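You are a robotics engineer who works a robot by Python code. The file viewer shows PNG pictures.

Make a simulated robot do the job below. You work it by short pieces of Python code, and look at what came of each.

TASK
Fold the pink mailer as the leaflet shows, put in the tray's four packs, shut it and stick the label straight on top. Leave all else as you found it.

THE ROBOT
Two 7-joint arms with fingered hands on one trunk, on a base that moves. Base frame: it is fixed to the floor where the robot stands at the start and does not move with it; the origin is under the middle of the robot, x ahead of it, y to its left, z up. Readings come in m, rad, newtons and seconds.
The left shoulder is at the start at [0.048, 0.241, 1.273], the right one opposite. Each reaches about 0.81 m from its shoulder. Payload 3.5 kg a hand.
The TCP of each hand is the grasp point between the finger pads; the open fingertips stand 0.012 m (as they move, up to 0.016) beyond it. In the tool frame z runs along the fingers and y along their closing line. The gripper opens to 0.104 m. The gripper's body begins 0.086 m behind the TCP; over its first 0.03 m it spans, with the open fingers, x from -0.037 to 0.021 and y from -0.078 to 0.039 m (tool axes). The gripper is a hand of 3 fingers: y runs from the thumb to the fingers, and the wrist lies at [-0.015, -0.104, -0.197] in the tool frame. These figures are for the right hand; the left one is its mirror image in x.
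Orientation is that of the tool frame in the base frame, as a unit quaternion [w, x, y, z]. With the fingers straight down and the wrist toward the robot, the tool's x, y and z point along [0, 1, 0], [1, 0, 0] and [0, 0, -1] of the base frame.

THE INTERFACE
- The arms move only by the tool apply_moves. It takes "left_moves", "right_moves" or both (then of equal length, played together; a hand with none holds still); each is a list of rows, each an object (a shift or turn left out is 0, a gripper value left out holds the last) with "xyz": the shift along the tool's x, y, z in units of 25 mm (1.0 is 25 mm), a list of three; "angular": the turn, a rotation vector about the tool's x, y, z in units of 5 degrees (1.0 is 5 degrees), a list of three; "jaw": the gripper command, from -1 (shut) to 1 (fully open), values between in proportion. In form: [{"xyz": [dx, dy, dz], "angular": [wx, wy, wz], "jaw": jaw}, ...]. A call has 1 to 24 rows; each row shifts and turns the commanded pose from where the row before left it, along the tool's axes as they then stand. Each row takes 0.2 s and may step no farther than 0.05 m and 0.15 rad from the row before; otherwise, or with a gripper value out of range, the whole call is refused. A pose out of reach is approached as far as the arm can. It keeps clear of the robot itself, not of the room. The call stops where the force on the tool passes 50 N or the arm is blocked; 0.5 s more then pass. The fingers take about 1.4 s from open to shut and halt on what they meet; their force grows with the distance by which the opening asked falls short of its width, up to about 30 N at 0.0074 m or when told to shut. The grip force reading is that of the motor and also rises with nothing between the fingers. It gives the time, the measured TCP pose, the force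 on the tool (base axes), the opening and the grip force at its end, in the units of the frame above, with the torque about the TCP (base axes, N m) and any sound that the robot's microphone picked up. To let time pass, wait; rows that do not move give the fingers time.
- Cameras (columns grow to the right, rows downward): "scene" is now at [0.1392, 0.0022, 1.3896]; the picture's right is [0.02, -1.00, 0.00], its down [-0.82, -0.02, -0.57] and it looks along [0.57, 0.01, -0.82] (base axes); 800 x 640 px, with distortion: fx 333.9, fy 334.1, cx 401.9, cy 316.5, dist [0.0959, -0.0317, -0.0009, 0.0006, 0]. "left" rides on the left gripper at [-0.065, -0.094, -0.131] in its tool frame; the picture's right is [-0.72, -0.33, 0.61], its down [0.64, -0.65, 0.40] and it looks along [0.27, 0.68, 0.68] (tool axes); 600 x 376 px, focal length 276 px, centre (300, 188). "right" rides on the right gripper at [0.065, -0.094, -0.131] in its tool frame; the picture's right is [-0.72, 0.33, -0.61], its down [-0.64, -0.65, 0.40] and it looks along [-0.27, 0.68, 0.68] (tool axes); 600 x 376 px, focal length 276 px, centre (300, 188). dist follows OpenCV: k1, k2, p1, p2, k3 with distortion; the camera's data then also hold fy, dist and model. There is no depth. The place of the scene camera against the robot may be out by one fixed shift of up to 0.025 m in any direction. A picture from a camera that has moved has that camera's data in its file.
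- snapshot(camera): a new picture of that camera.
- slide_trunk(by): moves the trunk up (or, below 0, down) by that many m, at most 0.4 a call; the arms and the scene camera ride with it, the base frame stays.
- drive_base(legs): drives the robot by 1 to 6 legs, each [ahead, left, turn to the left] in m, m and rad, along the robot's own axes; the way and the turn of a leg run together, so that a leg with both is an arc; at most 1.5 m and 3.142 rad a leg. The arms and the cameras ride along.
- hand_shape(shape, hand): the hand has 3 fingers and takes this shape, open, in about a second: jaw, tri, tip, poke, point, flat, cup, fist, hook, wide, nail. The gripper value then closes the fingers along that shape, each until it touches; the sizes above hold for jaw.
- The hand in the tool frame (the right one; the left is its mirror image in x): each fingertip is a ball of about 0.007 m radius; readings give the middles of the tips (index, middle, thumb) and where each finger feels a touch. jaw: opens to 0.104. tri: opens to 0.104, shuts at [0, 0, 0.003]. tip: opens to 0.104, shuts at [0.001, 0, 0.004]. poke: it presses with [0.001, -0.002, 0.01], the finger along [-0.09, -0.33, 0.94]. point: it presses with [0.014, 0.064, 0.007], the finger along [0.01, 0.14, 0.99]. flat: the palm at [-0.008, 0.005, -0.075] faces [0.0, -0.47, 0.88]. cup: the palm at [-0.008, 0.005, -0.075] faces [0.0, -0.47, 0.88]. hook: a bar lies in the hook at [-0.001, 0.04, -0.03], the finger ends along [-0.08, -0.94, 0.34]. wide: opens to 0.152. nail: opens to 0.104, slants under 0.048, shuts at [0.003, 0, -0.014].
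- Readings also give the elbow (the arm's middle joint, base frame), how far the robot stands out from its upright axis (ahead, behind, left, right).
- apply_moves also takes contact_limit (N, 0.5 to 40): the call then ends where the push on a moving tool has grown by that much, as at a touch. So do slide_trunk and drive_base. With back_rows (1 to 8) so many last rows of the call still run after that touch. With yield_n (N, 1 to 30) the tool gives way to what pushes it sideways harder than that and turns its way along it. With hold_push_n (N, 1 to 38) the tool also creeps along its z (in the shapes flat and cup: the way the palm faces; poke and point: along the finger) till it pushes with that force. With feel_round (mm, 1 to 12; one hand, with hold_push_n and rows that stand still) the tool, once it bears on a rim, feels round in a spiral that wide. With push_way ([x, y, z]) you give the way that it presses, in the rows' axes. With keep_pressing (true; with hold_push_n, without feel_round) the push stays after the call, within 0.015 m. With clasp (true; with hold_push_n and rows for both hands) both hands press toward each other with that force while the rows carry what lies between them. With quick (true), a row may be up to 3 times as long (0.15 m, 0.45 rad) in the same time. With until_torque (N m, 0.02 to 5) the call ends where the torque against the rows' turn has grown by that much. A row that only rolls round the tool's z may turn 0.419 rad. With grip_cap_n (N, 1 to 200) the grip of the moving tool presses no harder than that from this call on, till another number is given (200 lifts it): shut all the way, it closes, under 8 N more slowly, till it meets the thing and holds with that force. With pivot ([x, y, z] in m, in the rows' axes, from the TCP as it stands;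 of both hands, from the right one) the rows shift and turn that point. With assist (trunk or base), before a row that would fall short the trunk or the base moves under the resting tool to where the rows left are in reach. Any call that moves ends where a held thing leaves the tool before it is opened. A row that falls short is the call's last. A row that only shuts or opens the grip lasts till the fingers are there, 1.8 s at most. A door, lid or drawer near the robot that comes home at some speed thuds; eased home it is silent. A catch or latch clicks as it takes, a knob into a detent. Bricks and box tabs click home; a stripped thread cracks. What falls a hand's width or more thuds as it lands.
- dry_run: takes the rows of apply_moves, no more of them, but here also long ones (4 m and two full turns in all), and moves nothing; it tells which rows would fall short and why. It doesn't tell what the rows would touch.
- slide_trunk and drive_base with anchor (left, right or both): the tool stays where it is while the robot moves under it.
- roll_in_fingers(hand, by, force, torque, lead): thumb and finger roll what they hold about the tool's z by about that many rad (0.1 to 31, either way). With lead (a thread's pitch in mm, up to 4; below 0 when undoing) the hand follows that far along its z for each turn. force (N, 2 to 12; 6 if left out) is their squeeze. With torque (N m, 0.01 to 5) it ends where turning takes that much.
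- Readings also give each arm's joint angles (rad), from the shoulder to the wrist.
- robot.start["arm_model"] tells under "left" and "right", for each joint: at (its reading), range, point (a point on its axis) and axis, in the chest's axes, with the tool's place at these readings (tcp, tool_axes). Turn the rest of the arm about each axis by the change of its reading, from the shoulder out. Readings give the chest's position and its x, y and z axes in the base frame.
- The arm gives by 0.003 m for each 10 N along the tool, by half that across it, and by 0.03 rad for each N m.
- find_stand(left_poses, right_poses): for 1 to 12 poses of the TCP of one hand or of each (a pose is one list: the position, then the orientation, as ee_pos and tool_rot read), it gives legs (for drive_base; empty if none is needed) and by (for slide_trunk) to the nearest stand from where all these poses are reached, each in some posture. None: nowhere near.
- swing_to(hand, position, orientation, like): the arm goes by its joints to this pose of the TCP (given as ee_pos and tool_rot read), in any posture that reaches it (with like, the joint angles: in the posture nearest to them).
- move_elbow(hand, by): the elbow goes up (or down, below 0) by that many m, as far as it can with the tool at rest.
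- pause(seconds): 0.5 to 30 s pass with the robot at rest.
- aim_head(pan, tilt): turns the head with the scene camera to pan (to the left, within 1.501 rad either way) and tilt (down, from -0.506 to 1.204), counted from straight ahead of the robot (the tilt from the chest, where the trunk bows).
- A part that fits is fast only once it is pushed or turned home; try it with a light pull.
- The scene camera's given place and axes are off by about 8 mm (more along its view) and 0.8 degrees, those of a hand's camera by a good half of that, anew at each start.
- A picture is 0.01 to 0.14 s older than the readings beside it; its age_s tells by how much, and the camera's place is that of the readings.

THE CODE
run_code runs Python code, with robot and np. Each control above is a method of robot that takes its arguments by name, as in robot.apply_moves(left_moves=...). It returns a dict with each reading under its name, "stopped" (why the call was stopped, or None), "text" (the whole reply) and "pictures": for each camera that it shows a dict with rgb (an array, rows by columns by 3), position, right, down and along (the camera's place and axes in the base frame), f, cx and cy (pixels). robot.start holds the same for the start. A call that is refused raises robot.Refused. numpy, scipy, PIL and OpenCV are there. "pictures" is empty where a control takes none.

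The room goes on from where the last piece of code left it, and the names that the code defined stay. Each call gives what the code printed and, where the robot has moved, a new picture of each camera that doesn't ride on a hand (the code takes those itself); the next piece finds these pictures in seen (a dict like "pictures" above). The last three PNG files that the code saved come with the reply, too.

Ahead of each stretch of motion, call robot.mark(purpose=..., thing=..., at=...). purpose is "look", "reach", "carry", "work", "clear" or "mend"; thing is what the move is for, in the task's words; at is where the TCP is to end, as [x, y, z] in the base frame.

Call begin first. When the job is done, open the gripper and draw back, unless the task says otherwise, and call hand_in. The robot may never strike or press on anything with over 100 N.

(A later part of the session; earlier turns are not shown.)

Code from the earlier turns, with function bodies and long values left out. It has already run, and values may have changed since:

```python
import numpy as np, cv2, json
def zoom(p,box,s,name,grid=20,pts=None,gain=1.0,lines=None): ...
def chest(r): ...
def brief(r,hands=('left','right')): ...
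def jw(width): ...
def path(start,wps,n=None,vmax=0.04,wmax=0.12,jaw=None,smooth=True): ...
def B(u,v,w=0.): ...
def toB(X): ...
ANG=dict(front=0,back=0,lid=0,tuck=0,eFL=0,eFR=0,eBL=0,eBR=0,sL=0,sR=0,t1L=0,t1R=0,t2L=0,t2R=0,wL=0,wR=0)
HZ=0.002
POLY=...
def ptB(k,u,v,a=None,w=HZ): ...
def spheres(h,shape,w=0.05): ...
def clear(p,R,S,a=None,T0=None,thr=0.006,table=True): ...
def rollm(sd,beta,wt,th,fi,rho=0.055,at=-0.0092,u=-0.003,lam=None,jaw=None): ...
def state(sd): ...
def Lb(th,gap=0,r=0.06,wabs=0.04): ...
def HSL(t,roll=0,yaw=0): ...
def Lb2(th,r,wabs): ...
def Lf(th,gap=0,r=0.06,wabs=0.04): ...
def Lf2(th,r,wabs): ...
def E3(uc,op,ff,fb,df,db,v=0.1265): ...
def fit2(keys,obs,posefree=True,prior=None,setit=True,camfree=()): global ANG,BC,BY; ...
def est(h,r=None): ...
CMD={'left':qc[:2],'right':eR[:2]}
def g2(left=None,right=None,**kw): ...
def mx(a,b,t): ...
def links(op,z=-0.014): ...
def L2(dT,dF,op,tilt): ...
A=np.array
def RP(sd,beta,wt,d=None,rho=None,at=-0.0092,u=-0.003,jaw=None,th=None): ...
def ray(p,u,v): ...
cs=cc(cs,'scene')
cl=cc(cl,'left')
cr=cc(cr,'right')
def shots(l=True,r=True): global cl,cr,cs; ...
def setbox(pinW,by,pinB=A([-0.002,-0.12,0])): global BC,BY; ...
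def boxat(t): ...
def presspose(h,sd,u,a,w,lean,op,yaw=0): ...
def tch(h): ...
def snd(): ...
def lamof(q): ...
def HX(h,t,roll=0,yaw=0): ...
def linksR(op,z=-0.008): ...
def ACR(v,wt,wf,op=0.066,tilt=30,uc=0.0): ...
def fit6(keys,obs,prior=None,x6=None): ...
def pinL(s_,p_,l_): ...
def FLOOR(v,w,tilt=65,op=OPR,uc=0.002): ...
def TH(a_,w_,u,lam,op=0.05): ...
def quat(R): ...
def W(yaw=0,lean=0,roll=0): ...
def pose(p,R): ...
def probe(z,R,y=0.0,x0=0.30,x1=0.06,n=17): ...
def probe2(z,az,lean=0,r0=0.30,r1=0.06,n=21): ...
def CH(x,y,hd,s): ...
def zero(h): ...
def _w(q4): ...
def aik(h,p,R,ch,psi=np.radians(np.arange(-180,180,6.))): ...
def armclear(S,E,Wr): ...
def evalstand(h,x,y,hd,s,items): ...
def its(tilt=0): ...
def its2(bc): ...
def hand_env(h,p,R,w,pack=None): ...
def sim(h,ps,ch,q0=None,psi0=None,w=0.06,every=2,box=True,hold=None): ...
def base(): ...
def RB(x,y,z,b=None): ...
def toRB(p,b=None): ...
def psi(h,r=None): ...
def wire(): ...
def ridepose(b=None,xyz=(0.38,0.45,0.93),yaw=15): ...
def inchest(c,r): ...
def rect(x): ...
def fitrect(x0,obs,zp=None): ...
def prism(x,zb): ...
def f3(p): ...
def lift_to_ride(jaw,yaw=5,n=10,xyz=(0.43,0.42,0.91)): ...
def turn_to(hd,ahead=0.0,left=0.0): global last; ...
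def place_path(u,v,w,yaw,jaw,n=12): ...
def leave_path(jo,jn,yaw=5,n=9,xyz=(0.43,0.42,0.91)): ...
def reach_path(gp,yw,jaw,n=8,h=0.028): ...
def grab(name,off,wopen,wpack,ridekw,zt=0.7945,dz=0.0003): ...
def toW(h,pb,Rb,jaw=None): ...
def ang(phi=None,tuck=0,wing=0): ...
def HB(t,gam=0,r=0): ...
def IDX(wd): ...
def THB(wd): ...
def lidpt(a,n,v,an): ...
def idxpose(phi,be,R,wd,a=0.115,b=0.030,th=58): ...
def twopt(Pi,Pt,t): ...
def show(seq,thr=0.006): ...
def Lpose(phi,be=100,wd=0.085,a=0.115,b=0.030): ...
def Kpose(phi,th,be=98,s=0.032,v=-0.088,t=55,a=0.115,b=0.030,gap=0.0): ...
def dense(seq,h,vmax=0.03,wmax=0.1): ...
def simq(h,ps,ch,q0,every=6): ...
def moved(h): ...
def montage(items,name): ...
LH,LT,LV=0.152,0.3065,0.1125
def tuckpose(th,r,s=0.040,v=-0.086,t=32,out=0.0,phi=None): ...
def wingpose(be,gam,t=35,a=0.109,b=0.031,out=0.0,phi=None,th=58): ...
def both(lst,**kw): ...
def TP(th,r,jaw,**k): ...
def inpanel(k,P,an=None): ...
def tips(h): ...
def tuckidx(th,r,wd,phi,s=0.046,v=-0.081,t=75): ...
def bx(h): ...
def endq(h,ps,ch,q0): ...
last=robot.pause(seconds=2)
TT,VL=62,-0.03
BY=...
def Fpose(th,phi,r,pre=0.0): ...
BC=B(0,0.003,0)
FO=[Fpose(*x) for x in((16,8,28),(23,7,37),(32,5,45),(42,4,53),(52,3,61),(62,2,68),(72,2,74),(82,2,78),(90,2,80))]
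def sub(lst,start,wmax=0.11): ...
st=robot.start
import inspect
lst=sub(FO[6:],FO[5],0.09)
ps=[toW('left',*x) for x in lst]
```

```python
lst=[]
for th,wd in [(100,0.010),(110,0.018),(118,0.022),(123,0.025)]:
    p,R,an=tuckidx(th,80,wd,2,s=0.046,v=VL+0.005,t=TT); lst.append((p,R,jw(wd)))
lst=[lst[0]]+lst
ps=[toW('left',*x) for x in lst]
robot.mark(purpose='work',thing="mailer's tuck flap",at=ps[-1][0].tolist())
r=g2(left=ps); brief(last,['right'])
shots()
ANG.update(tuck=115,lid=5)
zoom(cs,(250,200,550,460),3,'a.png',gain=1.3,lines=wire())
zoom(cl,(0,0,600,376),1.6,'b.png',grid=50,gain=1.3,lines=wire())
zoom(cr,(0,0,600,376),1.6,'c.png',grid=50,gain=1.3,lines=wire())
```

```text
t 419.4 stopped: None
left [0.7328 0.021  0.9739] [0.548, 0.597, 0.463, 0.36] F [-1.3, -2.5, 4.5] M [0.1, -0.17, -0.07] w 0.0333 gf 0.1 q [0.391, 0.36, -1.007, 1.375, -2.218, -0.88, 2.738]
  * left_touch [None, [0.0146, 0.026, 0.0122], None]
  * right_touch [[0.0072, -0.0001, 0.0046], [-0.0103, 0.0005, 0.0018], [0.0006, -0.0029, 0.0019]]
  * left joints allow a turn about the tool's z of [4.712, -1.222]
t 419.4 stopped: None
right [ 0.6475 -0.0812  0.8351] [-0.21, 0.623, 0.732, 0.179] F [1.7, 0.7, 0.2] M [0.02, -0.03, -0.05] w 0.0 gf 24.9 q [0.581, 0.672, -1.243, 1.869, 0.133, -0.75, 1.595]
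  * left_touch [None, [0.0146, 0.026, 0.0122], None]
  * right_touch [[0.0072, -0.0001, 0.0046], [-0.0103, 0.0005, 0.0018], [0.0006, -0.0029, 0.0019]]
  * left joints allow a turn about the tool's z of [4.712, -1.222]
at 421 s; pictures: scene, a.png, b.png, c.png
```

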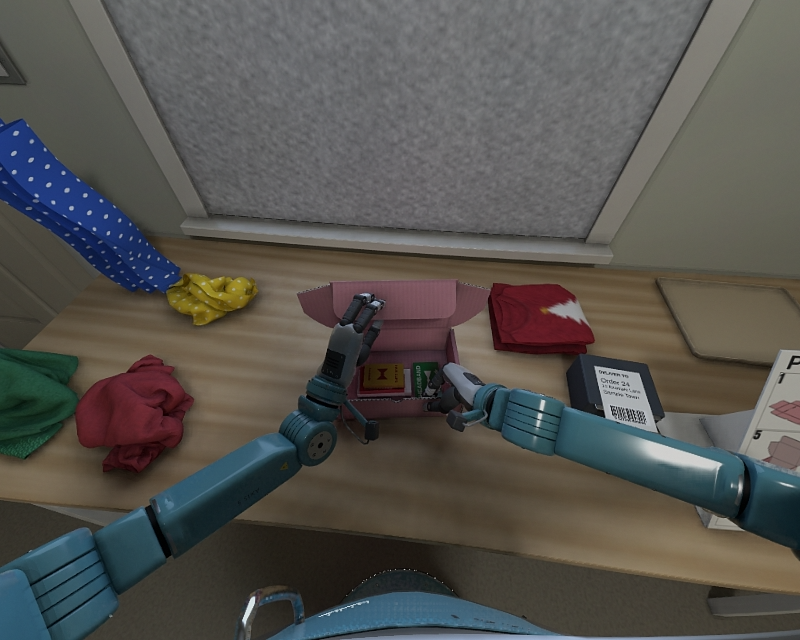

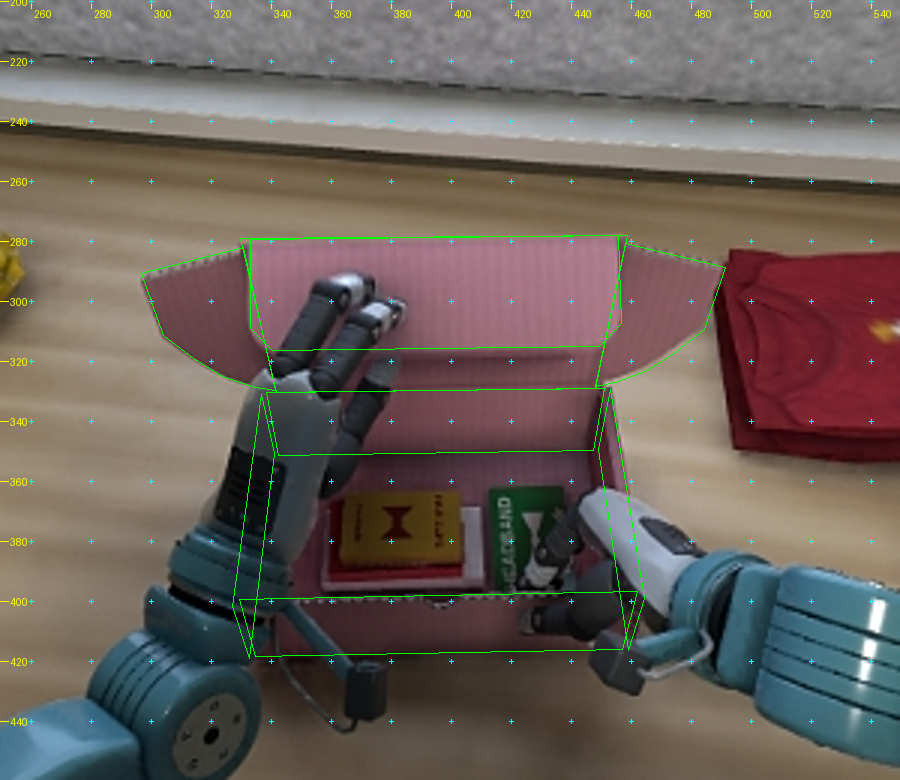

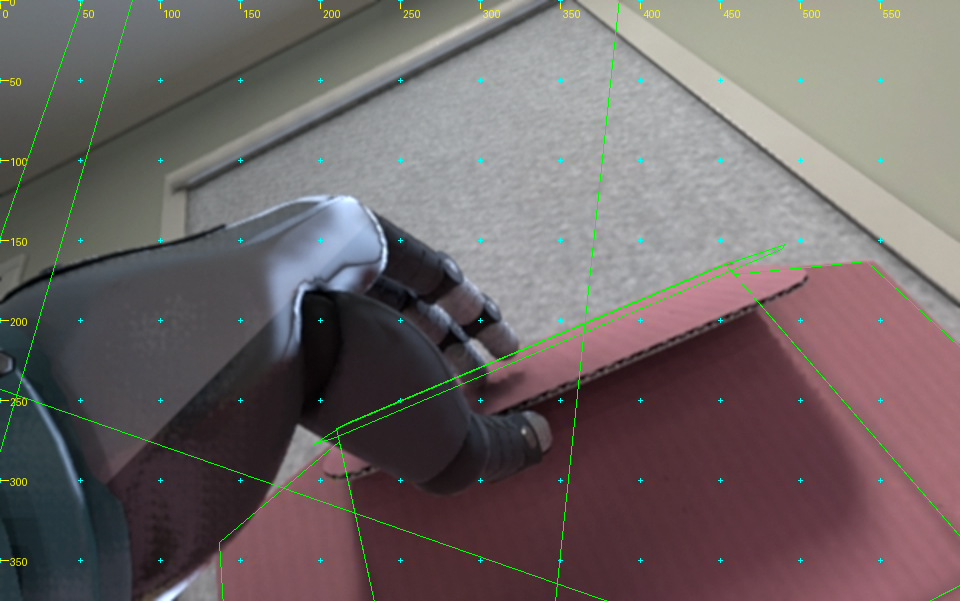

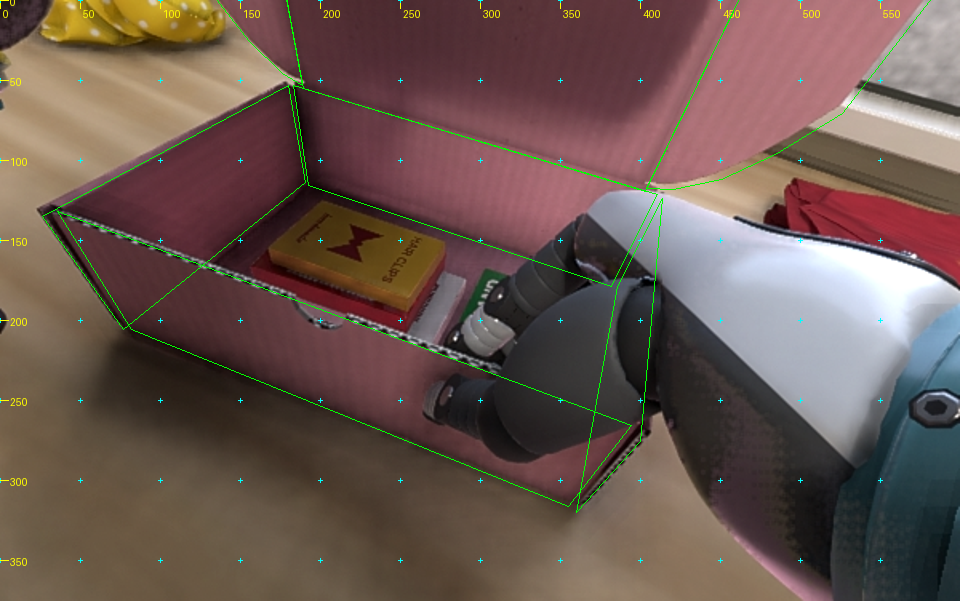

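```python
def wingpose(be,gam,t=35,a=0.109,b=0.031,out=0.0,phi=None,th=62,r=0):
    an=ang(phi,th,be); R=HB(t,gam,r); P=ptB('wR',LH+a,-(LV+b),an,0.0015)
    return P-R@A([0,0,0.0035+out]),R,an
def idxpose(phi,be,R,wd,a=0.115,b=0.030,th=62):
    an=ang(phi,th,be); P=ptB('wR',LH+a,-(LV+b),an,-0.0062)
    return P-R@IDX(wd),R,an
def Kpose(phi,th,be=98,s=0.032,v=-0.088,t=55,a=0.115,b=0.030,gap=0.0):
    an=ang(phi,th,be); Pi=ptB('wR',LH+a,-(LV+b),an,-0.0062); Pt=ptB('tuck',LT+s,v,an,-0.007-gap)
    p,R,wd=twopt(Pi,Pt,t); return p,R,wd,an
def lidpt(a,n,v,an): return ptB('lid',LH+a,v,an,n)
print(HZ, IDX(0.05),THB(0.05))
for be in (0,90,180):
    an=ang(0,0,be); print(be,[ptB('wR',LH+0.1,-(LV+0.03),an,w).round(4) for w in(0,0.003)])
print([ptB('lid',LH+0.1,0,ang(0,0,0),w).round(4) for w in(0,0.003)])
seq=[]
for be,gam in [(0,0),(15,15),(30,28),(50,42),(70,52),(85,58),(97,58)]:
    for r_ in (0,12):
        p,R,an=wingpose(be,gam,phi=13,r=r_); seq.append(('b%d r%d'%(be,r_),p,R,0.003,an))
show(seq)
for phi in (20,30,40,50):
    for t_,r_ in ((35,0),(35,15),(50,15),(50,30),(60,30)):
        p,R,an=wingpose(95,58,t=t_,phi=phi,r=r_); show([('f%d t%d r%d'%(phi,t_,r_),p,R,0.003,an)])
```

```text
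0.002 [0.006 0.032 0.004] [ 0.    -0.033  0.003]
0 [array([ 0.0831, -0.1425,  0.1753]), array([ 0.0801, -0.1425,  0.1753])]
90 [array([ 0.0511, -0.1145,  0.1753]), array([ 0.0511, -0.1115,  0.1753])]
180 [array([ 0.0791, -0.0825,  0.1753]), array([ 0.0821, -0.0825,  0.1753])]
[array([0.0831, 0.    , 0.1753]), array([0.0801, 0.    , 0.1753])]
b0 r0     [ 0.057 -0.146  0.184] w0.003 wR:m0_[-2] | i0-i0 267
b0 r12    [ 0.057 -0.146  0.184] w0.003 wR:m0_[1] | i0-i0 267
b15 r0    [ 0.048 -0.145  0.182] w0.003 wR:m0_[-1] | t0-t0 267
b15 r12   [ 0.048 -0.145  0.182] w0.003 wR:m0_[1] | t0-t0 267
b30 r0    [ 0.041 -0.142  0.18 ] w0.003 wR:m0_[-1] | t0-t0 257
b30 r12   [ 0.04  -0.142  0.18 ] w0.003 wR:i0_[1] | t0-t0 257
b50 r0    [ 0.032 -0.135  0.178] w0.003 wR:m0_[0] | cam-cam 205
b50 r12   [ 0.031 -0.135  0.178] w0.003 wR:i0_[0] | cam-cam 205
b70 r0    [ 0.026 -0.125  0.177] w0.003 wR:i0_[-0] | cam-cam 142
b70 r12   [ 0.026 -0.125  0.176] w0.003 wR:i0_[-1] | cam-cam 142
b85 r0    [ 0.024 -0.117  0.177] w0.003 wR:i0_[-2] | cam-cam 101
b85 r12   [ 0.024 -0.117  0.176] w0.003 wR:i0_[-2] | cam-cam 101
b97 r0    [ 0.024 -0.111  0.177] w0.003 wR:i0_[-4] | cam-cam 88
b97 r12   [ 0.024 -0.111  0.176] w0.003 wR:i0_[-3] | cam-cam 88
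f20 t35 r0 [ 0.012 -0.112  0.169] w0.003 wR:i0_[-3] | cam-cam 90
f20 t35 r15 [ 0.012 -0.112  0.168] w0.003 wR:i0_[-3] | cam-cam 90
f20 t50 r15 [ 0.012 -0.111  0.169] w0.003 wR:i0_[-4] | cam-cam 49
f20 t50 r30 [ 0.012 -0.111  0.168] w0.003 wR:i0_[-4] | cam-cam 49
f20 t60 r30 [ 0.012 -0.111  0.169] w0.003 wR:i0_[-4] | cam-cam 21
f30 t35 r0 [-0.003 -0.112  0.156] w0.003 wR:i0_[-3] | cam-cam 90
f30 t35 r15 [-0.003 -0.112  0.156] w0.003 wR:i0_[-3] | cam-cam 90
f30 t50 r15 [-0.003 -0.111  0.156] w0.003 tuck:t8+[5] wR:i0_[-4] | cam-cam 49
f30 t50 r30 [-0.003 -0.111  0.156] w0.003 wR:i0_[-4] | cam-cam 49
f30 t60 r30 [-0.003 -0.111  0.156] w0.003 wR:i0_[-4] | cam-cam 21
f40 t35 r0 [-0.015 -0.112  0.141] w0.003 tuck:t7+[-5] wR:i0_[-3] | cam-cam 90
f40 t35 r15 [-0.016 -0.112  0.14 ] w0.003 wR:i0_[-3] | cam-cam 90
f40 t50 r15 [-0.015 -0.111  0.141] w0.003 tuck:t7+[-5] wR:i0_[-4] | cam-cam 49
f40 t50 r30 [-0.016 -0.111  0.14 ] w0.003 wR:i0_[-4] | cam-cam 49
f40 t60 r30 [-0.015 -0.111  0.141] w0.003 tuck:t8+[-2] wR:i0_[-4] | cam-cam 21
f50 t35 r0 [-0.025 -0.112  0.124] w0.003 tuck:t6+[-12] wR:i0_[-3] | cam-cam 90
f50 t35 r15 [-0.025 -0.112  0.123] w0.003 tuck:t7+[1] wR:i0_[-3] | cam-cam 90
f50 t50 r15 [-0.025 -0.111  0.124] w0.003 tuck:t7_[-13] wR:i0_[-4] | cam-cam 49
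f50 t50 r30 [-0.025 -0.111  0.123] w0.003 tuck:t8+[-0] wR:i0_[-4] | cam-cam 49
f50 t60 r30 [-0.025 -0.111  0.124] w0.003 tuck:t8_[-11] wR:i0_[-4] | cam-cam 21
at 421 s; pictures: none, as the robot has not moved
```

```python
def chk(h,ps,an,wd=None,thr=0.006):
    for i,x in enumerate(ps):
        w=wd if wd is not None else (x[2]+1)/2*0.104
        c=clear(x[0],x[1],spheres(h,'jaw',w),an,thr=thr)
        if c: print(h,i,toB(x[0]).round(3),c)
pW,RW,an=wingpose(0,0,phi=13,r=12,out=0.05)
wl=[]
for th,r_,wd in [(100,78,0.036),(80,72,0.042),(60,62,0.05)]:
    p,R,_=tuckidx(th,r_,wd,8,s=0.048,v=VL+0.0,t=TT); wl.append((p,R,jw(wd)))
wl+=[(A([-0.012,-0.10,0.243]),HB(55,0,52),jw(0.05)),(A([-0.005,-0.17,0.24]),HB(45,0,35),jw(0.045)),(A([0.035,-0.205,0.225]),HB(38,0,20),jw(0.04)),(pW,RW,jw(0.04))]
wpl=[toW('left',*x) for x in wl]
psl=path(CMD['left'],wpl,n=16,jaw=jw(0.045))
pr,Rr=bx('right'); print(pr)
wr=[(pr,Rr,0),(pr+A([0,-0.015,0.06]),HB(55,0,0),0),(A([-0.04,-0.17,0.18]),HB(45,0,5),0),(A([0.03,-0.215,0.21]),HB(38,0,10),0),(pW,RW,0)]
wpr=[toW('right',*x) for x in wr]
psr=[[CMD['right'][0],CMD['right'][1],-1]]*3+[[CMD['right'][0],CMD['right'][1],jw(0.035)]]*3+path(CMD['right'],wpr[1:],n=10,jaw=jw(0.04))
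print(len(psl),len(psr))
for th in(58,75): print('tuck',th); chk('left',psl[4:],ang(12,th,0))
chk('right',psr[5:],ang(12,62,0))
ql=simq('left',psl,chest(last),last['left_joint angles'],4); qr=simq('right',psr,chest(last),last['right_joint angles'],4)
# onward: the fold and the closing with the pinch kept
sq=[(pW,RW,0)]+[wingpose(be,g,phi=13,r=12)[:2]+(0,) for be,g in[(0,0),(15,15),(30,28),(50,42),(70,52),(85,58),(97,58)]]+[wingpose(95,58,phi=f,r=r_)[:2]+(0,) for f,r_ in[(30,14),(40,18),(50,25)]]
for h,q in(('left',ql),('right',qr)):
    print(h); simq(h,[toW(h,*x) for x in sq],chest(last),q,1)
print([ (j['range']) for j in st['arm_model']['left']['joints']] if 'joints' in st['arm_model']['left'] else st['arm_model']['left'].keys())
```

```text
[-0.0759 -0.0599  0.057 ]
16 16
tuck 58
left 0 [-0.001  0.052  0.23 ] tuck:m0_[5]
tuck 75
0 [0.01 0.04 0.19] d0.47 psi45 [ 0.34  0.39 -0.97  1.47 -2.19 -0.82  2.69] j0.10 el [0.31 0.25 1.  ] arm583 
4 [-0.    0.05  0.23] d0.37 psi38 [ 0.17  0.48 -0.73  1.95 -1.34 -0.4   1.96] j0.34 el [0.26 0.28 1.  ] arm608 
8 [-0.01  0.14  0.24] d0.35 psi69 [ 0.29  0.94 -0.73  2.07 -0.8  -0.28  2.13] j0.09 el [0.26 0.39 1.09] arm727 
12 [0.02 0.2  0.23] d0.40 psi83 [ 0.6   1.1  -0.94  1.82 -0.59  0.05  2.46] j0.30 el [0.29 0.42 1.15] arm763 
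15 [0.05 0.19 0.21] d0.44 psi88 [ 0.94  1.04 -1.28  1.62 -0.51  0.16  2.66] j0.08 el [0.33 0.41 1.16] arm763 
min clearance 0.361
0 [-0.08 -0.06  0.06] d0.39 psi66 [ 0.58  0.68 -1.24  1.88  0.14 -0.75  1.59] j0.02 el [ 0.47 -0.47  1.06] arm142 
4 [-0.08 -0.06  0.06] d0.39 psi66 [ 0.58  0.68 -1.24  1.88  0.14 -0.75  1.59] j0.00 el [ 0.47 -0.47  1.06] arm142 
8 [-0.07 -0.09  0.13] d0.35 psi74 [ 0.65  0.87 -1.19  2.07  0.31 -0.72  1.58] j0.09 el [ 0.47 -0.52  1.1 ] arm141 
12 [-0.01 -0.19  0.19] d0.38 psi93 [ 0.94  1.16 -1.37  1.9   0.8  -0.15  1.35] j0.22 el [ 0.47 -0.57  1.18] arm90 
13 [ 0.02 -0.21  0.2 ] d0.41 psi102 [ 1.26  1.15 -1.73  1.78  0.8   0.05  1.45] j0.36 el [ 0.49 -0.56  1.21] arm71 
15 [ 0.05 -0.19  0.21] d0.44 psi102 [ 1.28  1.03 -1.75  1.64  0.86  0.17  1.44] j0.05 el [ 0.52 -0.54  1.2 ] arm68 
min clearance 0.064
left
0 [0.05 0.19 0.21] d0.44 psi88 [ 0.94  1.04 -1.28  1.62 -0.51  0.16  2.66] j0.00 el [0.33 0.41 1.16] arm763 
1 [0.06 0.15 0.18] d0.45 psi85 [ 0.91  0.91 -1.29  1.57 -0.58  0.09  2.68] j0.12 el [0.35 0.39 1.14] arm763 
2 [0.05 0.15 0.18] d0.41 psi84 [ 0.79  0.94 -1.27  1.77 -0.53 -0.31  2.68] j0.40 el [0.33 0.39 1.13] arm727 
3 [0.04 0.14 0.18] d0.39 psi79 [ 0.7   0.89 -1.25  1.89 -0.55 -0.65  2.71] j0.34 el [0.33 0.38 1.11] arm688 
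4 [0.03 0.13 0.18] d0.37 psi70 [ 0.61  0.77 -1.23  1.95 -0.58 -1.01  2.72] j0.35 el [0.33 0.36 1.08] arm637 
5 [0.03 0.13 0.18] d0.37 psi61 [ 0.56  0.64 -1.21  1.95 -0.63 -1.24  2.72] j0.23 el [0.34 0.33 1.05] arm593 
6 [0.02 0.12 0.18] d0.38 psi56 [ 0.54  0.55 -1.19  1.92 -0.67 -1.36  2.71] j0.12 el [0.34 0.3  1.03] arm565 
7 [0.02 0.11 0.18] d0.38 psi54 [ 0.53  0.52 -1.19  1.91 -0.68 -1.36  2.7 ] j0.02 el [0.34 0.3  1.03] arm558 
8 [-0.    0.11  0.16] d0.38 psi54 [ 0.47  0.54 -1.25  1.9  -0.8  -1.38  2.8 ] j0.12 el [0.32 0.3  1.02] arm560 
9 [-0.02  0.11  0.14] d0.40 psi54 [ 0.43  0.53 -1.29  1.83 -0.94 -1.37  2.91] j0.14 el [0.32 0.29 1.02] arm559 
10 [-0.03  0.11  0.12] d0.43 psi-36 [-0.27 -0.35 -0.07  1.68  0.47  0.26  0.45] j2.47 el [0.18 0.03 1.  ] arm557 
min clearance 0.403
right
0 [ 0.05 -0.19  0.21] d0.44 psi102 [ 1.28  1.03 -1.75  1.64  0.86  0.17  1.44] j0.00 el [ 0.52 -0.54  1.2 ] arm68 
1 [ 0.06 -0.15  0.18] d0.45 psi93 [ 1.06  0.91 -1.52  1.58  0.92  0.08  1.27] j0.22 el [ 0.52 -0.52  1.16] arm77 
2 [ 0.05 -0.15  0.18] d0.41 psi59 [ 0.4   0.74 -0.7   1.78  0.35 -0.3   1.49] j0.83 el [ 0.44 -0.5   1.06] arm117 
3 [ 0.04 -0.14  0.18] d0.39 psi36 [ 0.16  0.48 -0.43  1.89  0.02 -0.49  1.57] j0.33 el [ 0.38 -0.44  1.  ] arm169 
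4 [ 0.03 -0.13  0.18] d0.37 psi11 [ 0.01  0.15 -0.3   1.95 -0.34 -0.59  1.61] j0.35 el [ 0.33 -0.36  0.97] arm240 
5 [ 0.03 -0.13  0.18] d0.38 psi-9 [-0.07 -0.11 -0.25  1.94 -0.63 -0.58  1.68] j0.30 el [ 0.29 -0.29  0.97] arm295 
6 [ 0.02 -0.12  0.18] d0.38 psi-21 [-0.1  -0.27 -0.22  1.91 -0.85 -0.55  1.76] j0.22 el [ 0.28 -0.25  0.98] arm327 
7 [ 0.02 -0.11  0.18] d0.39 psi-22 [-0.1  -0.29 -0.23  1.9  -0.87 -0.55  1.77] j0.03 el [ 0.28 -0.24  0.99] arm334 
8 [-0.   -0.11  0.16] d0.39 psi-30 [-0.22 -0.34 -0.18  1.89 -1.01 -0.37  1.88] j0.17 el [ 0.24 -0.23  0.99] arm335 
9 [-0.02 -0.11  0.14] d0.40 psi-30 [-0.26 -0.3  -0.18  1.82 -1.46 -0.29  2.37] j0.50 el [ 0.23 -0.24  0.99] arm334 
10 [-0.03 -0.11  0.12] d0.43 psi3 [-0.11  0.11 -0.57  1.67 -1.65 -0.74  2.95] j0.58 el [ 0.28 -0.35  0.97] arm289 
min clearance 0.068
dict_keys(['at', 'range', 'point', 'axis', 'slides', 'tcp', 'tool_axes'])
at 421 s; pictures: none, as the robot has not moved
```

```python
print(st['arm_model']['left']['range']); print(st['arm_model']['right']['range'])
def dn(lst,h,vmax=0.01,wmax=0.04):
    wp=[toW(h,x[0],x[1]) for x in lst]; out=[wp[0]]
    for a,b in zip(wp[:-1],wp[1:]): out+=path(a[:2],[b],vmax=vmax,wmax=wmax,smooth=False)
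    return out
def Lpose(phi,be=100,wd=0.085,a=0.115,b=0.030):
    k=np.clip(phi/55,0,1); return idxpose(phi,be,HB(35+15*k,15,-30*k),wd,a,b)
fold=[(pW,RW,0)]+[wingpose(be,g,phi=13,r=r_)[:2]+(0,) for be,g,r_ in[(0,0,12),(15,15,12),(30,28,12),(50,42,10),(70,52,8),(85,58,6),(97,58,6)]]
Q_=[Lpose(13)[:2],Lpose(35)[:2],Lpose(55)[:2],Kpose(57,70)[:2],Kpose(57,108)[:2],Kpose(69,108)[:2]]
sq=[]
for nm,x,wd in [('L13',Lpose(13),0.085),('L35',Lpose(35),0.085),('L55',Lpose(55),0.085)]: sq.append((nm,x[0],x[1],wd,x[2]))
for f,th in[(57,62),(57,85),(57,108),(69,108)]:
    p,R,wd,an=Kpose(f,th); sq.append(('K%d/%d'%(f,th),p,R,wd,an))
show(sq)
for s_ in sq: print(s_[0],'z',s_[2][:,2].round(2),'y',s_[2][:,1].round(2))
for h,q in(('left',ql),('right',qr)):
    print(h); q1=simq(h,dn(fold,h),chest(last),q,8); print('--'); simq(h,dn([fold[-1]]+Q_,h),chest(last),q1,8)
```

```text
[[-1.15192, 2.96706], [-0.40143, 2.56563], [-2.56563, 2.56563], [0.03491, 2.51327], [-2.86234, 2.86234], [-2.00713, 2.00713], [-3.00197, 3.00197]]
[[-1.15192, 2.96706], [-0.40143, 2.56563], [-2.56563, 2.56563], [0.03491, 2.51327], [-2.86234, 2.86234], [-2.00713, 2.00713], [-3.00197, 3.00197]]
L13       [-0.024 -0.109  0.184] w0.085 wR:i0_[0] | t0-t0 174
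L35       [-0.058 -0.109  0.167] w0.085 wR:i0_[0] | t0-t0 174
L55       [-0.074 -0.109  0.14 ] w0.085 wR:i0_[0] | t0-t0 175
K57/62    [-0.058 -0.107  0.133] w0.054 tuck:t0_[0] wR:i0_[0] | t0-t0 162
K57/85    [-0.055 -0.106  0.127] w0.043 tuck:t0_[0] wR:i0_[0] | cam-cam 157
K57/108   [-0.051 -0.106  0.123] w0.032 tuck:t0_[0] wR:i0_[0] | cam-cam 120
K69/108   [-0.058 -0.106  0.095] w0.032 tuck:t0_[0] wR:i0_[0] sR:m0_[-0] t1R:m0_[-1] t2R:m0+[5] | cam-cam 91
L13 z [ 0.12  0.76 -0.64] y [ 0.96 -0.26 -0.12]
L35 z [-0.06  0.69 -0.72] y [ 0.91 -0.26 -0.32]
L55 z [-0.24  0.62 -0.75] y [ 0.84 -0.26 -0.48]
K57/62 z [-0.16  0.68 -0.71] y [ 0.65 -0.47 -0.6 ]
K57/85 z [-0.07  0.62 -0.78] y [ 0.66 -0.56 -0.5 ]
K57/108 z [ 0.03  0.55 -0.83] y [ 0.6  -0.68 -0.42]
K69/108 z [ 0.13  0.48 -0.87] y [ 0.68 -0.68 -0.28]
left
0 [0.05 0.19 0.21] d0.44 psi88 [ 0.94  1.04 -1.28  1.62 -0.51  0.16  2.66] j0.00 el [0.33 0.41 1.16] arm763 
8 [0.05 0.15 0.18] d0.44 psi85 [ 0.87  0.93 -1.29  1.64 -0.46 -0.03  2.58] j0.18 el [0.35 0.39 1.14] arm753 
16 [0.04 0.14 0.18] d0.40 psi85 [ 0.81  0.93 -1.36  1.84 -0.58 -0.51  2.78] j0.06 el [0.34 0.39 1.13] arm708 
24 [0.03 0.14 0.18] d0.37 psi75 [ 0.67  0.82 -1.27  1.95 -0.52 -0.93  2.71] j0.05 el [0.33 0.37 1.09] arm652 
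32 [0.03 0.12 0.18] d0.37 psi63 [ 0.63  0.63 -1.25  1.98 -0.5  -1.34  2.69] j0.05 el [0.35 0.33 1.06] arm585 
35 [0.02 0.11 0.18] d0.37 psi59 [ 0.63  0.55 -1.24  1.96 -0.49 -1.44  2.67] j0.02 el [0.36 0.3  1.05] arm559 
min clearance 0.437
--
0 [0.02 0.11 0.18] d0.37 psi59 [ 0.63  0.55 -1.24  1.96 -0.49 -1.44  2.67] j0.00 el [0.36 0.3  1.05] arm559 
8 [0.   0.11 0.18] d0.34 psi70 [ 0.72  0.77 -1.28  2.09 -0.25 -1.16  2.55] j0.04 el [0.35 0.36 1.09] arm619 
16 [-0.01  0.11  0.18] d0.34 psi83 [ 0.89  0.94 -1.39  2.11  0.06 -0.82  2.37] j0.04 el [0.35 0.4  1.14] arm669 
24 [-0.04  0.11  0.17] d0.34 psi88 [ 1.09  0.99 -1.53  2.11  0.5  -0.73  2.09] j0.06 el [0.36 0.41 1.17] arm683 
32 [-0.07  0.11  0.14] d0.36 psi88 [ 1.17  0.91 -1.56  2.03  0.91 -0.9   1.87] j0.05 el [0.38 0.4  1.18] arm667 
40 [-0.06  0.11  0.13] d0.37 psi88 [ 1.21  0.83 -1.59  1.97  0.94 -1.02  2.12] j0.04 el [0.4  0.38 1.18] arm647 
48 [-0.05  0.11  0.12] d0.36 psi88 [ 1.24  0.71 -1.67  2.    0.74 -1.28  2.49] j0.04 el [0.43 0.36 1.17] arm599 
53 [-0.06  0.11  0.1 ] d0.36 psi88 [ 1.16  0.67 -1.74  2.01  0.46 -1.33  2.58] j0.06 el [0.43 0.35 1.15] arm585 
min clearance 0.414
right
0 [ 0.05 -0.19  0.21] d0.44 psi102 [ 1.28  1.03 -1.75  1.64  0.86  0.17  1.44] j0.00 el [ 0.52 -0.54  1.2 ] arm68 
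6 [ 0.06 -0.15  0.18] d0.44 psi85 [ 0.91  0.91 -1.32  1.61  1.39 -0.01  0.72] j0.42 el [ 0.51 -0.52  1.14] arm80 
7 [ 0.05 -0.15  0.18] d0.44 psi74 [ 0.68  0.85 -1.    1.65  1.15 -0.14  0.84] j0.31 el [ 0.48 -0.51  1.1 ] arm87 
8 [ 0.05 -0.15  0.18] d0.43 psi66 [ 0.55  0.8  -0.83  1.67  1.01 -0.22  0.89] j0.17 el [ 0.47 -0.51  1.08] arm95 
16 [ 0.04 -0.14  0.18] d0.39 psi29 [ 0.14  0.38 -0.29  1.86  0.39 -0.5   1.08] j0.06 el [ 0.37 -0.42  0.99] arm168 
24 [ 0.03 -0.14  0.18] d0.37 psi-4 [-0.02 -0.06 -0.11  1.96 -0.01 -0.59  1.08] j0.06 el [ 0.31 -0.31  0.97] arm248 
32 [ 0.02 -0.12  0.18] d0.37 psi-25 [-0.08 -0.35 -0.15  1.96 -0.6  -0.63  1.42] j0.10 el [ 0.28 -0.22  0.99] arm320 
34 [ 0.02 -0.11  0.18] d0.38 psi-25 [-0.08 -0.35 -0.2   1.94 -0.73 -0.67  1.55] j0.03 el [ 0.28 -0.22  0.99] arm336 
min clearance 0.068
--
0 [ 0.02 -0.11  0.18] d0.38 psi-25 [-0.08 -0.35 -0.2   1.94 -0.73 -0.67  1.55] j0.00 el [ 0.28 -0.22  0.99] arm336 
8 [ 0.   -0.11  0.18] d0.34 psi-2 [-0.01 -0.02 -0.25  2.08 -0.17 -0.91  1.3 ] j0.06 el [ 0.31 -0.31  0.97] arm277 
16 [-0.01 -0.11  0.18] d0.34 psi18 [ 0.1   0.25 -0.26  2.11  0.3  -1.05  1.16] j0.06 el [ 0.36 -0.39  0.98] arm216 
24 [-0.04 -0.11  0.17] d0.34 psi24 [ 0.19  0.34 -0.28  2.11  0.53 -1.29  1.1 ] j0.05 el [ 0.39 -0.41  0.99] arm193 
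32 [-0.07 -0.11  0.14] d0.36 psi24 [ 0.29  0.32 -0.34  2.03  0.57 -1.6   1.15] j0.03 el [ 0.42 -0.4   1.  ] arm187 
40 [-0.06 -0.11  0.13] d0.37 psi24 [ 0.35  0.29 -0.4   1.96  0.48 -1.68  1.41] j0.04 el [ 0.43 -0.38  1.  ] arm187 
48 [-0.05 -0.11  0.12] d0.37 psi24 [ 0.36  0.24 -0.54  1.98  0.18 -1.74  1.66] j0.05 el [ 0.43 -0.37  1.  ] arm195 
53 [-0.06 -0.11  0.1 ] d0.36 psi24 [ 0.25  0.27 -0.62  2.   -0.03 -1.57  1.65] j0.04 el [ 0.4  -0.38  0.99] arm209 
min clearance 0.18
at 421 s; pictures: none, as the robot has not moved
```

```python
pW,RW,an=wingpose(0,15,phi=13,r=12,out=0.05)
wl=[]
for th,r_,wd in [(100,78,0.036),(80,72,0.042),(60,62,0.05)]:
    p,R,_=tuckidx(th,r_,wd,8,s=0.048,v=VL+0.0,t=TT); wl.append((p,R,jw(wd)))
wl+=[(A([-0.012,-0.10,0.243]),HB(55,3,52),0),(A([-0.008,-0.16,0.238]),HB(45,10,33),0),(A([0.02,-0.195,0.22]),HB(38,15,18),0),(pW,RW,0)]
wpl=[toW('left',*x) for x in wl]
psl=path(CMD['left'],wpl,n=15,jaw=jw(0.044))
wr=[(pr+A([0,-0.012,0.06]),HB(55,3,0),0),(A([-0.04,-0.16,0.175]),HB(45,12,5),0),(A([0.015,-0.20,0.20]),HB(38,17,10),0),(pW,RW,0)]
wpr=[toW('right',*x) for x in wr]
psr=[[CMD['right'][0],CMD['right'][1],-1]]*2+[[CMD['right'][0],CMD['right'][1],jw(0.035)]]*3+path(CMD['right'],wpr,n=10,jaw=jw(0.044))
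print(pW,len(psl),len(psr))
for th in(58,75): print('tuck',th); chk('left',psl[4:],ang(12,th,0))
chk('right',psr[5:],ang(12,62,0))
def dnw(ps,start):
    out=[]; a=start
    for b in ps: out+=path(a[:2],[b],vmax=0.01,wmax=0.04,smooth=False); a=b
    return out
ql=simq('left',dnw(psl,CMD['left']),chest(last),last['left_joint angles'],10); qr=simq('right',dnw(psr,CMD['right']),chest(last),last['right_joint angles'],10)
fold=[(pW,RW,0)]+[wingpose(be,g,phi=13,r=r_)[:2]+(0,) for be,g,r_ in[(0,15,12),(15,28,12),(30,40,12),(50,52,10),(70,58,8),(80,58,6)]]
for h,q in(('left',ql),('right',qr)):
    print(h); q1=simq(h,dn(fold,h),chest(last),q,8); print('--'); simq(h,dn([fold[-1]]+Q_,h),chest(last),q1,10)
r=g2(left=psl,right=psr,dry=True); print(r['text'] if isinstance(r,dict) else r)
```

```text
[ 0.0396 -0.1858  0.2092] 15 15
tuck 58
left 0 [-0.002  0.058  0.232] tuck:m0_[6]
tuck 75
0 [0.02 0.03 0.19] d0.48 psi47 [ 0.37  0.38 -1.    1.43 -2.18 -0.85  2.71] j0.05 el [0.32 0.25 1.  ] arm582 
10 [0.   0.04 0.22] d0.39 psi33 [ 0.17  0.4  -0.75  1.87 -1.58 -0.42  2.1 ] j0.12 el [0.27 0.25 0.99] arm587 
20 [-0.01  0.11  0.24] d0.34 psi56 [ 0.18  0.76 -0.69  2.09 -0.94 -0.39  2.02] j0.04 el [0.25 0.35 1.04] arm681 
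30 [-0.    0.16  0.24] d0.34 psi70 [ 0.25  0.97 -0.69  2.08 -0.62 -0.33  2.21] j0.03 el [0.25 0.39 1.09] arm738 
40 [0.03 0.19 0.21] d0.39 psi83 [ 0.6   1.07 -1.01  1.9  -0.35 -0.24  2.44] j0.07 el [0.29 0.41 1.14] arm763 
42 [0.04 0.19 0.21] d0.40 psi83 [ 0.66  1.05 -1.06  1.85 -0.23 -0.22  2.37] j0.07 el [0.3  0.41 1.14] arm763 
min clearance 0.358
0 [-0.08 -0.06  0.06] d0.39 psi66 [ 0.58  0.68 -1.24  1.88  0.14 -0.75  1.59] j0.02 el [ 0.47 -0.47  1.06] arm142 
10 [-0.08 -0.07  0.1 ] d0.36 psi66 [ 0.58  0.75 -1.17  2.03  0.2  -0.84  1.61] j0.02 el [ 0.47 -0.49  1.07] arm144 
20 [-0.05 -0.13  0.15] d0.33 psi72 [ 0.5   0.94 -1.    2.13  0.21 -0.7   1.71] j0.03 el [ 0.44 -0.54  1.1 ] arm150 
30 [-0.01 -0.18  0.19] d0.35 psi72 [ 0.34  0.99 -0.73  2.04  0.26 -0.46  1.72] j0.03 el [ 0.42 -0.56  1.1 ] arm127 
37 [ 0.04 -0.19  0.21] d0.39 psi72 [ 0.48  0.95 -0.8   1.86  0.25 -0.25  1.78] j0.03 el [ 0.44 -0.54  1.1 ] arm99 
min clearance 0.099
left
0 [0.04 0.19 0.21] d0.40 psi83 [ 0.66  1.05 -1.06  1.85 -0.23 -0.22  2.37] j0.00 el [0.3  0.41 1.14] arm763 
8 [0.05 0.15 0.18] d0.40 psi70 [ 0.54  0.85 -0.96  1.81 -0.31 -0.4   2.33] j0.05 el [0.31 0.37 1.09] arm710 
16 [0.04 0.14 0.18] d0.38 psi59 [ 0.39  0.71 -0.88  1.93 -0.52 -0.77  2.45] j0.04 el [0.3  0.34 1.05] arm657 
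24 [0.03 0.13 0.18] d0.37 psi47 [ 0.36  0.54 -0.92  1.96 -0.62 -1.16  2.49] j0.06 el [0.3  0.3  1.02] arm593 
27 [0.02 0.12 0.18] d0.37 psi42 [ 0.38  0.46 -0.93  1.97 -0.6  -1.29  2.44] j0.05 el [0.31 0.28 1.01] arm568 
min clearance 0.445
--
0 [0.02 0.12 0.18] d0.37 psi42 [ 0.38  0.46 -0.93  1.97 -0.6  -1.29  2.44] j0.00 el [0.31 0.28 1.01] arm568 
10 [-0.    0.11  0.18] d0.34 psi57 [ 0.43  0.72 -0.91  2.11 -0.15 -1.02  2.21] j0.05 el [0.3  0.34 1.05] arm637 
20 [-0.02  0.11  0.18] d0.34 psi72 [ 0.64  0.92 -1.02  2.09  0.43 -0.73  1.85] j0.07 el [0.32 0.39 1.11] arm688 
30 [-0.07  0.11  0.15] d0.35 psi72 [ 0.78  0.88 -1.09  2.07  0.81 -1.05  1.71] j0.04 el [0.35 0.38 1.12] arm671 
40 [-0.06  0.11  0.13] d0.37 psi72 [ 0.88  0.79 -1.18  1.97  0.87 -1.22  1.95] j0.04 el [0.37 0.37 1.12] arm647 
50 [-0.05  0.11  0.11] d0.36 psi72 [ 0.91  0.68 -1.33  2.01  0.52 -1.43  2.31] j0.05 el [0.4  0.34 1.11] arm593 
53 [-0.06  0.11  0.1 ] d0.36 psi72 [ 0.86  0.66 -1.39  2.01  0.36 -1.43  2.34] j0.06 el [0.39 0.34 1.1 ] arm585 
min clearance 0.414
right
0 [ 0.04 -0.19  0.21] d0.39 psi72 [ 0.48  0.95 -0.8   1.86  0.25 -0.25  1.78] j0.00 el [ 0.44 -0.54  1.1 ] arm99 
8 [ 0.05 -0.15  0.18] d0.40 psi56 [ 0.36  0.7  -0.69  1.82  0.01 -0.39  1.82] j0.05 el [ 0.43 -0.49  1.05] arm129 
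16 [ 0.04 -0.14  0.18] d0.38 psi32 [ 0.14  0.41 -0.48  1.92 -0.35 -0.62  1.9 ] j0.04 el [ 0.37 -0.43  0.99] arm191 
24 [ 0.03 -0.13  0.18] d0.37 psi7 [ 0.03  0.1  -0.42  1.95 -0.68 -0.82  1.95] j0.04 el [ 0.33 -0.34  0.97] arm265 
27 [ 0.02 -0.12  0.18] d0.37 psi2 [ 0.03  0.01 -0.44  1.96 -0.74 -0.93  1.93] j0.05 el [ 0.32 -0.31  0.97] arm288 
min clearance 0.099
--
0 [ 0.02 -0.12  0.18] d0.37 psi2 [ 0.03  0.01 -0.44  1.96 -0.74 -0.93  1.93] j0.00 el [ 0.32 -0.31  0.97] arm288 
10 [-0.   -0.11  0.18] d0.34 psi30 [ 0.15  0.41 -0.53  2.11 -0.11 -0.99  1.74] j0.06 el [ 0.38 -0.42  0.99] arm203 
20 [-0.02 -0.11  0.18] d0.34 psi48 [ 0.32  0.66 -0.57  2.09  0.52 -0.92  1.44] j0.06 el [ 0.42 -0.48  1.04] arm157 
30 [-0.07 -0.11  0.15] d0.35 psi48 [ 0.44  0.63 -0.64  2.06  0.7  -1.31  1.45] j0.03 el [ 0.45 -0.47  1.04] arm149 
40 [-0.06 -0.11  0.13] d0.37 psi48 [ 0.55  0.57 -0.73  1.96  0.7  -1.48  1.71] j0.04 el [ 0.47 -0.45  1.05] arm141 
50 [-0.05 -0.11  0.11] d0.36 psi48 [ 0.56  0.5  -0.91  2.    0.33 -1.6   2.  ] j0.05 el [ 0.48 -0.43  1.04] arm144 
53 [-0.06 -0.11  0.1 ] d0.36 psi48 [ 0.51  0.51 -0.96  2.    0.18 -1.54  2.01] j0.05 el [ 0.46 -0.43  1.03] arm150 
min clearance 0.139
every row is in reach
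left fingertips at the last pose, as now bent (base frame): [[0.74, 0.178, 0.996], [0.739, 0.188, 0.981], [0.704, 0.166, 0.983]]
right fingertips at the last pose, as now bent (base frame): [[0.786, -0.18, 0.992], [0.788, -0.191, 0.979], [0.774, -0.184, 0.985]]
every row is in reach
left fingertips at the last pose, as now bent (base frame): [[0.74, 0.178, 0.996], [0.739, 0.188, 0.981], [0.704, 0.166, 0.983]]
right fingertips at the last pose, as now bent (base frame): [[0.786, -0.18, 0.992], [0.788, -0.191, 0.979], [0.774, -0.184, 0.985]]
at 421 s; pictures: scene
```

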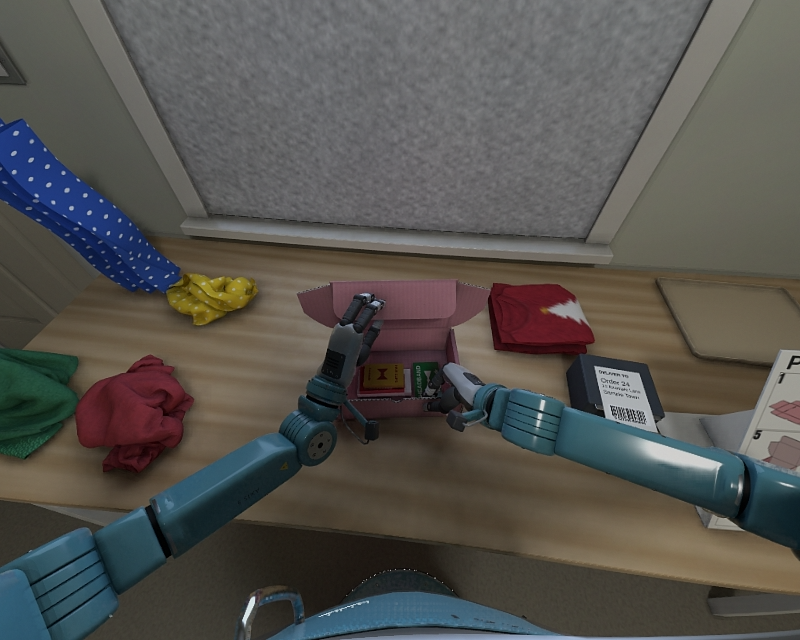

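```python
robot.mark(purpose='reach',thing="mailer's lid wings",at=psl[-1][0].tolist())
r=g2(left=psl,right=psr); brief(last,['right'])
shots()
ANG.update(tuck=63,lid=12)
zoom(cs,(250,200,550,460),3,'a.png',gain=1.3,lines=wire())
zoom(cl,(0,0,600,376),1.6,'b.png',grid=50,gain=1.3,lines=wire())
zoom(cr,(0,0,600,376),1.6,'c.png',grid=50,gain=1.3,lines=wire())
```

```text
t 424.1 stopped: None
left [0.7202 0.1764 0.9874] [0.456, 0.512, 0.704, -0.187] F [-0.1, 0.7, 0.2] M [0.03, 0.0, 0.01] w 0.044 gf 0.0 q [0.548, 1.005, -0.911, 1.84, 0.019, -0.202, 2.059]
right [ 0.7799 -0.1885  0.9873] [-0.257, 0.615, 0.618, 0.417] F [-0.7, 0.8, -0.4] M [0.01, 0.01, 0.02] w 0.0432 gf 0.0 q [0.506, 0.965, -0.85, 1.857, 0.143, -0.251, 1.899]
  * left joints allow a turn about the tool's z of [6.283, -2.793]
  * right joints allow a turn about the tool's z of [3.316, -6.283]
t 424.1 stopped: None
right [ 0.7799 -0.1885  0.9873] [-0.257, 0.615, 0.618, 0.417] F [-0.7, 0.8, -0.4] M [0.01, 0.01, 0.02] w 0.0432 gf 0.0 q [0.506, 0.965, -0.85, 1.857, 0.143, -0.251, 1.899]
  * left joints allow a turn about the tool's z of [6.283, -2.793]
  * right joints allow a turn about the tool's z of [3.316, -6.283]
at 424 s; pictures: scene, a.png, b.png, c.png
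```

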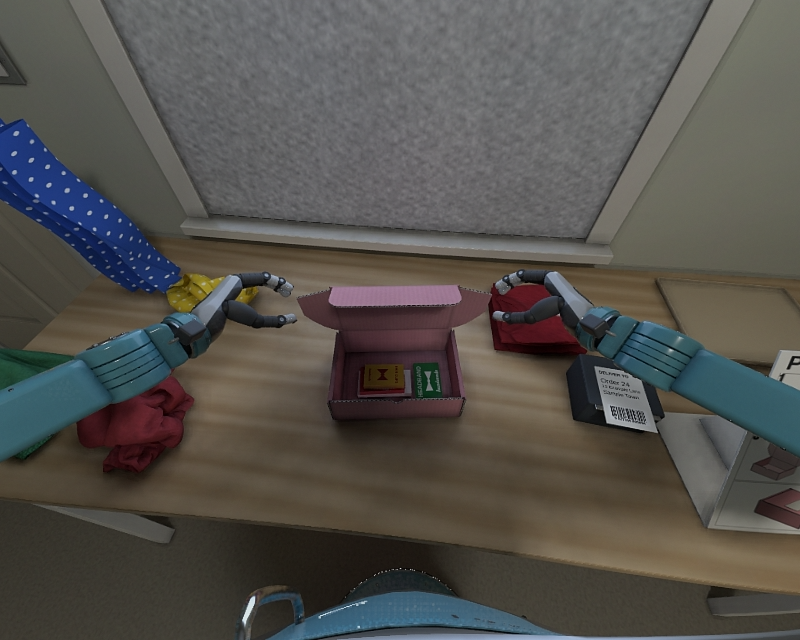

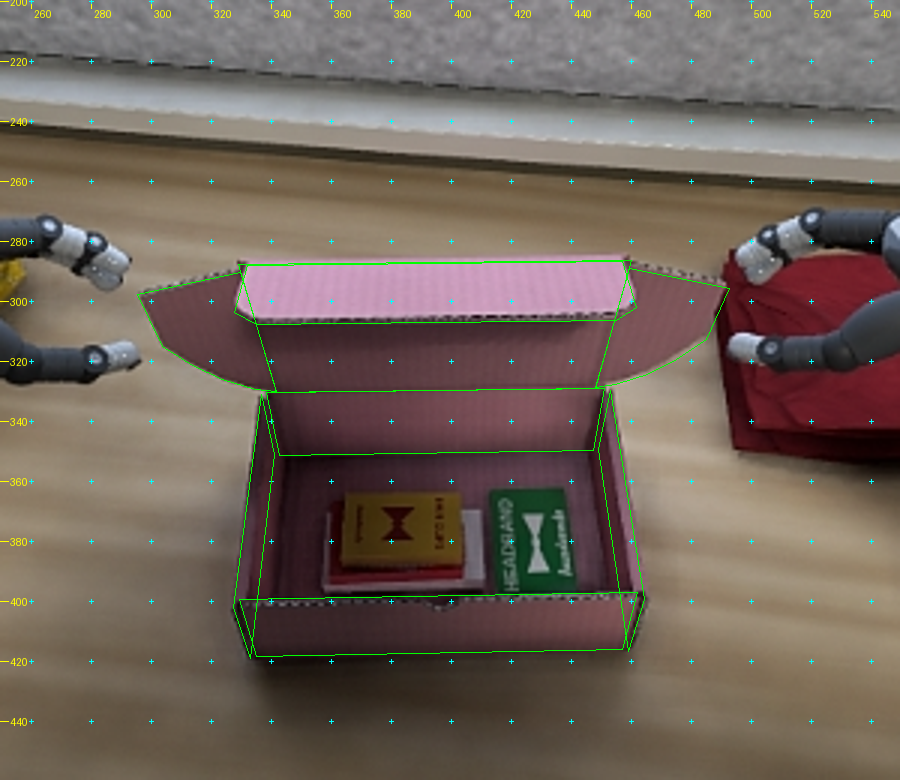

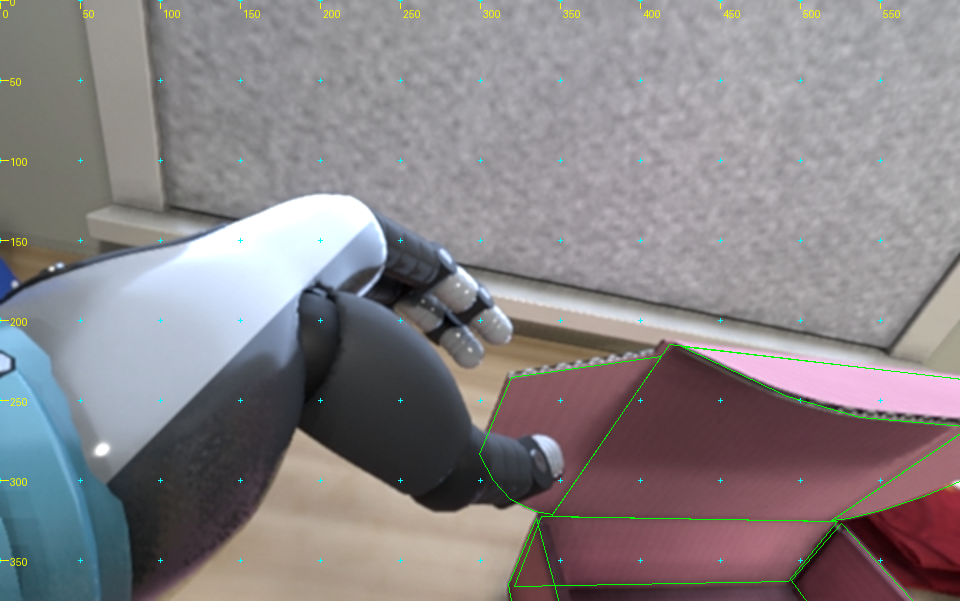

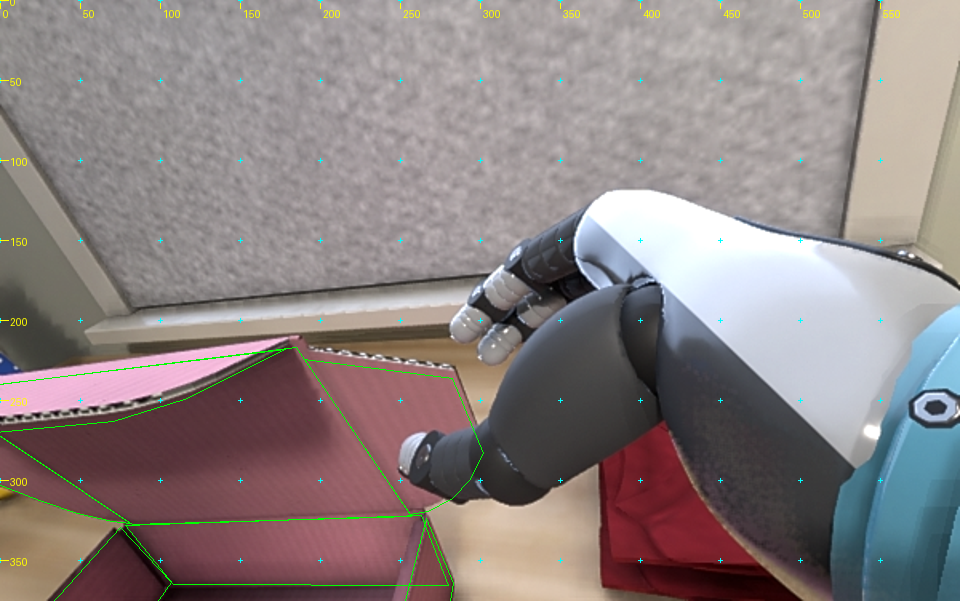

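```python
ANG.update(tuck=62,lid=11)
PH=ANG['lid']+ANG['back']-90; print('phi',PH)
# phi as used by ang(): lid = phi+90-back
PH0=9.5
p0,R0,an=wingpose(0,15,phi=PH0,r=12)
print(an['lid'],p0)
lst=[(pW+(p0-pW)*k,R0,jw(w)) for k,w in[(0.3,0.04),(0.7,0.032),(1.0,0.024)]]+[(p0,R0,-1)]*2
for x in lst[:3]: show([('app',x[0],x[1],(x[2]+1)/2*0.104,an)])
robot.mark(purpose='reach',thing="mailer's lid wings",at=B(*p0).tolist())
r=both(lst,grip_cap_n=28)
shots()
zoom(cs,(250,200,550,460),3,'a.png',gain=1.3,lines=wire())
zoom(cl,(0,0,600,376),1.6,'b.png',grid=50,gain=1.3,lines=wire())
zoom(cr,(0,0,600,376),1.6,'c.png',grid=50,gain=1.3,lines=wire())
```

```text
phi 9.12924942050769
11.37075057949231 [ 0.0625 -0.1463  0.1847]
app       [ 0.046 -0.174  0.202] w0.040  | t0-t0 315
app       [ 0.056 -0.158  0.192] w0.032  | t0-t0 285
app       [ 0.062 -0.146  0.185] w0.024  | t0-t0 263
t 427.1 stopped: None
left [0.7497 0.139  0.9649] [0.456, 0.513, 0.703, -0.186] F [0.1, -3.6, 1.4] M [-0.01, -0.04, -0.06] w 0.0 gf 27.9 q [0.6, 0.836, -0.955, 1.719, -0.002, -0.234, 2.002]
right [ 0.7965 -0.1424  0.9632] [-0.259, 0.613, 0.619, 0.418] F [0.0, 2.5, -0.4] M [0.03, 0.01, -0.01] w 0.0 gf 28.4 q [0.559, 0.785, -0.892, 1.721, 0.112, -0.271, 1.841]
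  * left_mean force [0.04, -2.48, 0.96]
  * left_touch [[-0.0044, -0.0013, 0.0027], [0.0144, 0.0012, 0.0028], [0.0006, -0.0024, 0.0029]]
  * right_mean force [-0.05, 1.8, 0.2]
  * right_touch [[0.0054, -0.001, 0.0035], [-0.0127, 0.0008, 0.0028], [0.0001, -0.0042, 0.003]]
  * left joints allow a turn about the tool's z of [2.094, -2.967]
  * right joints allow a turn about the tool's z of [2.967, -2.094]
at 427 s; pictures: scene, a.png, b.png, c.png
```

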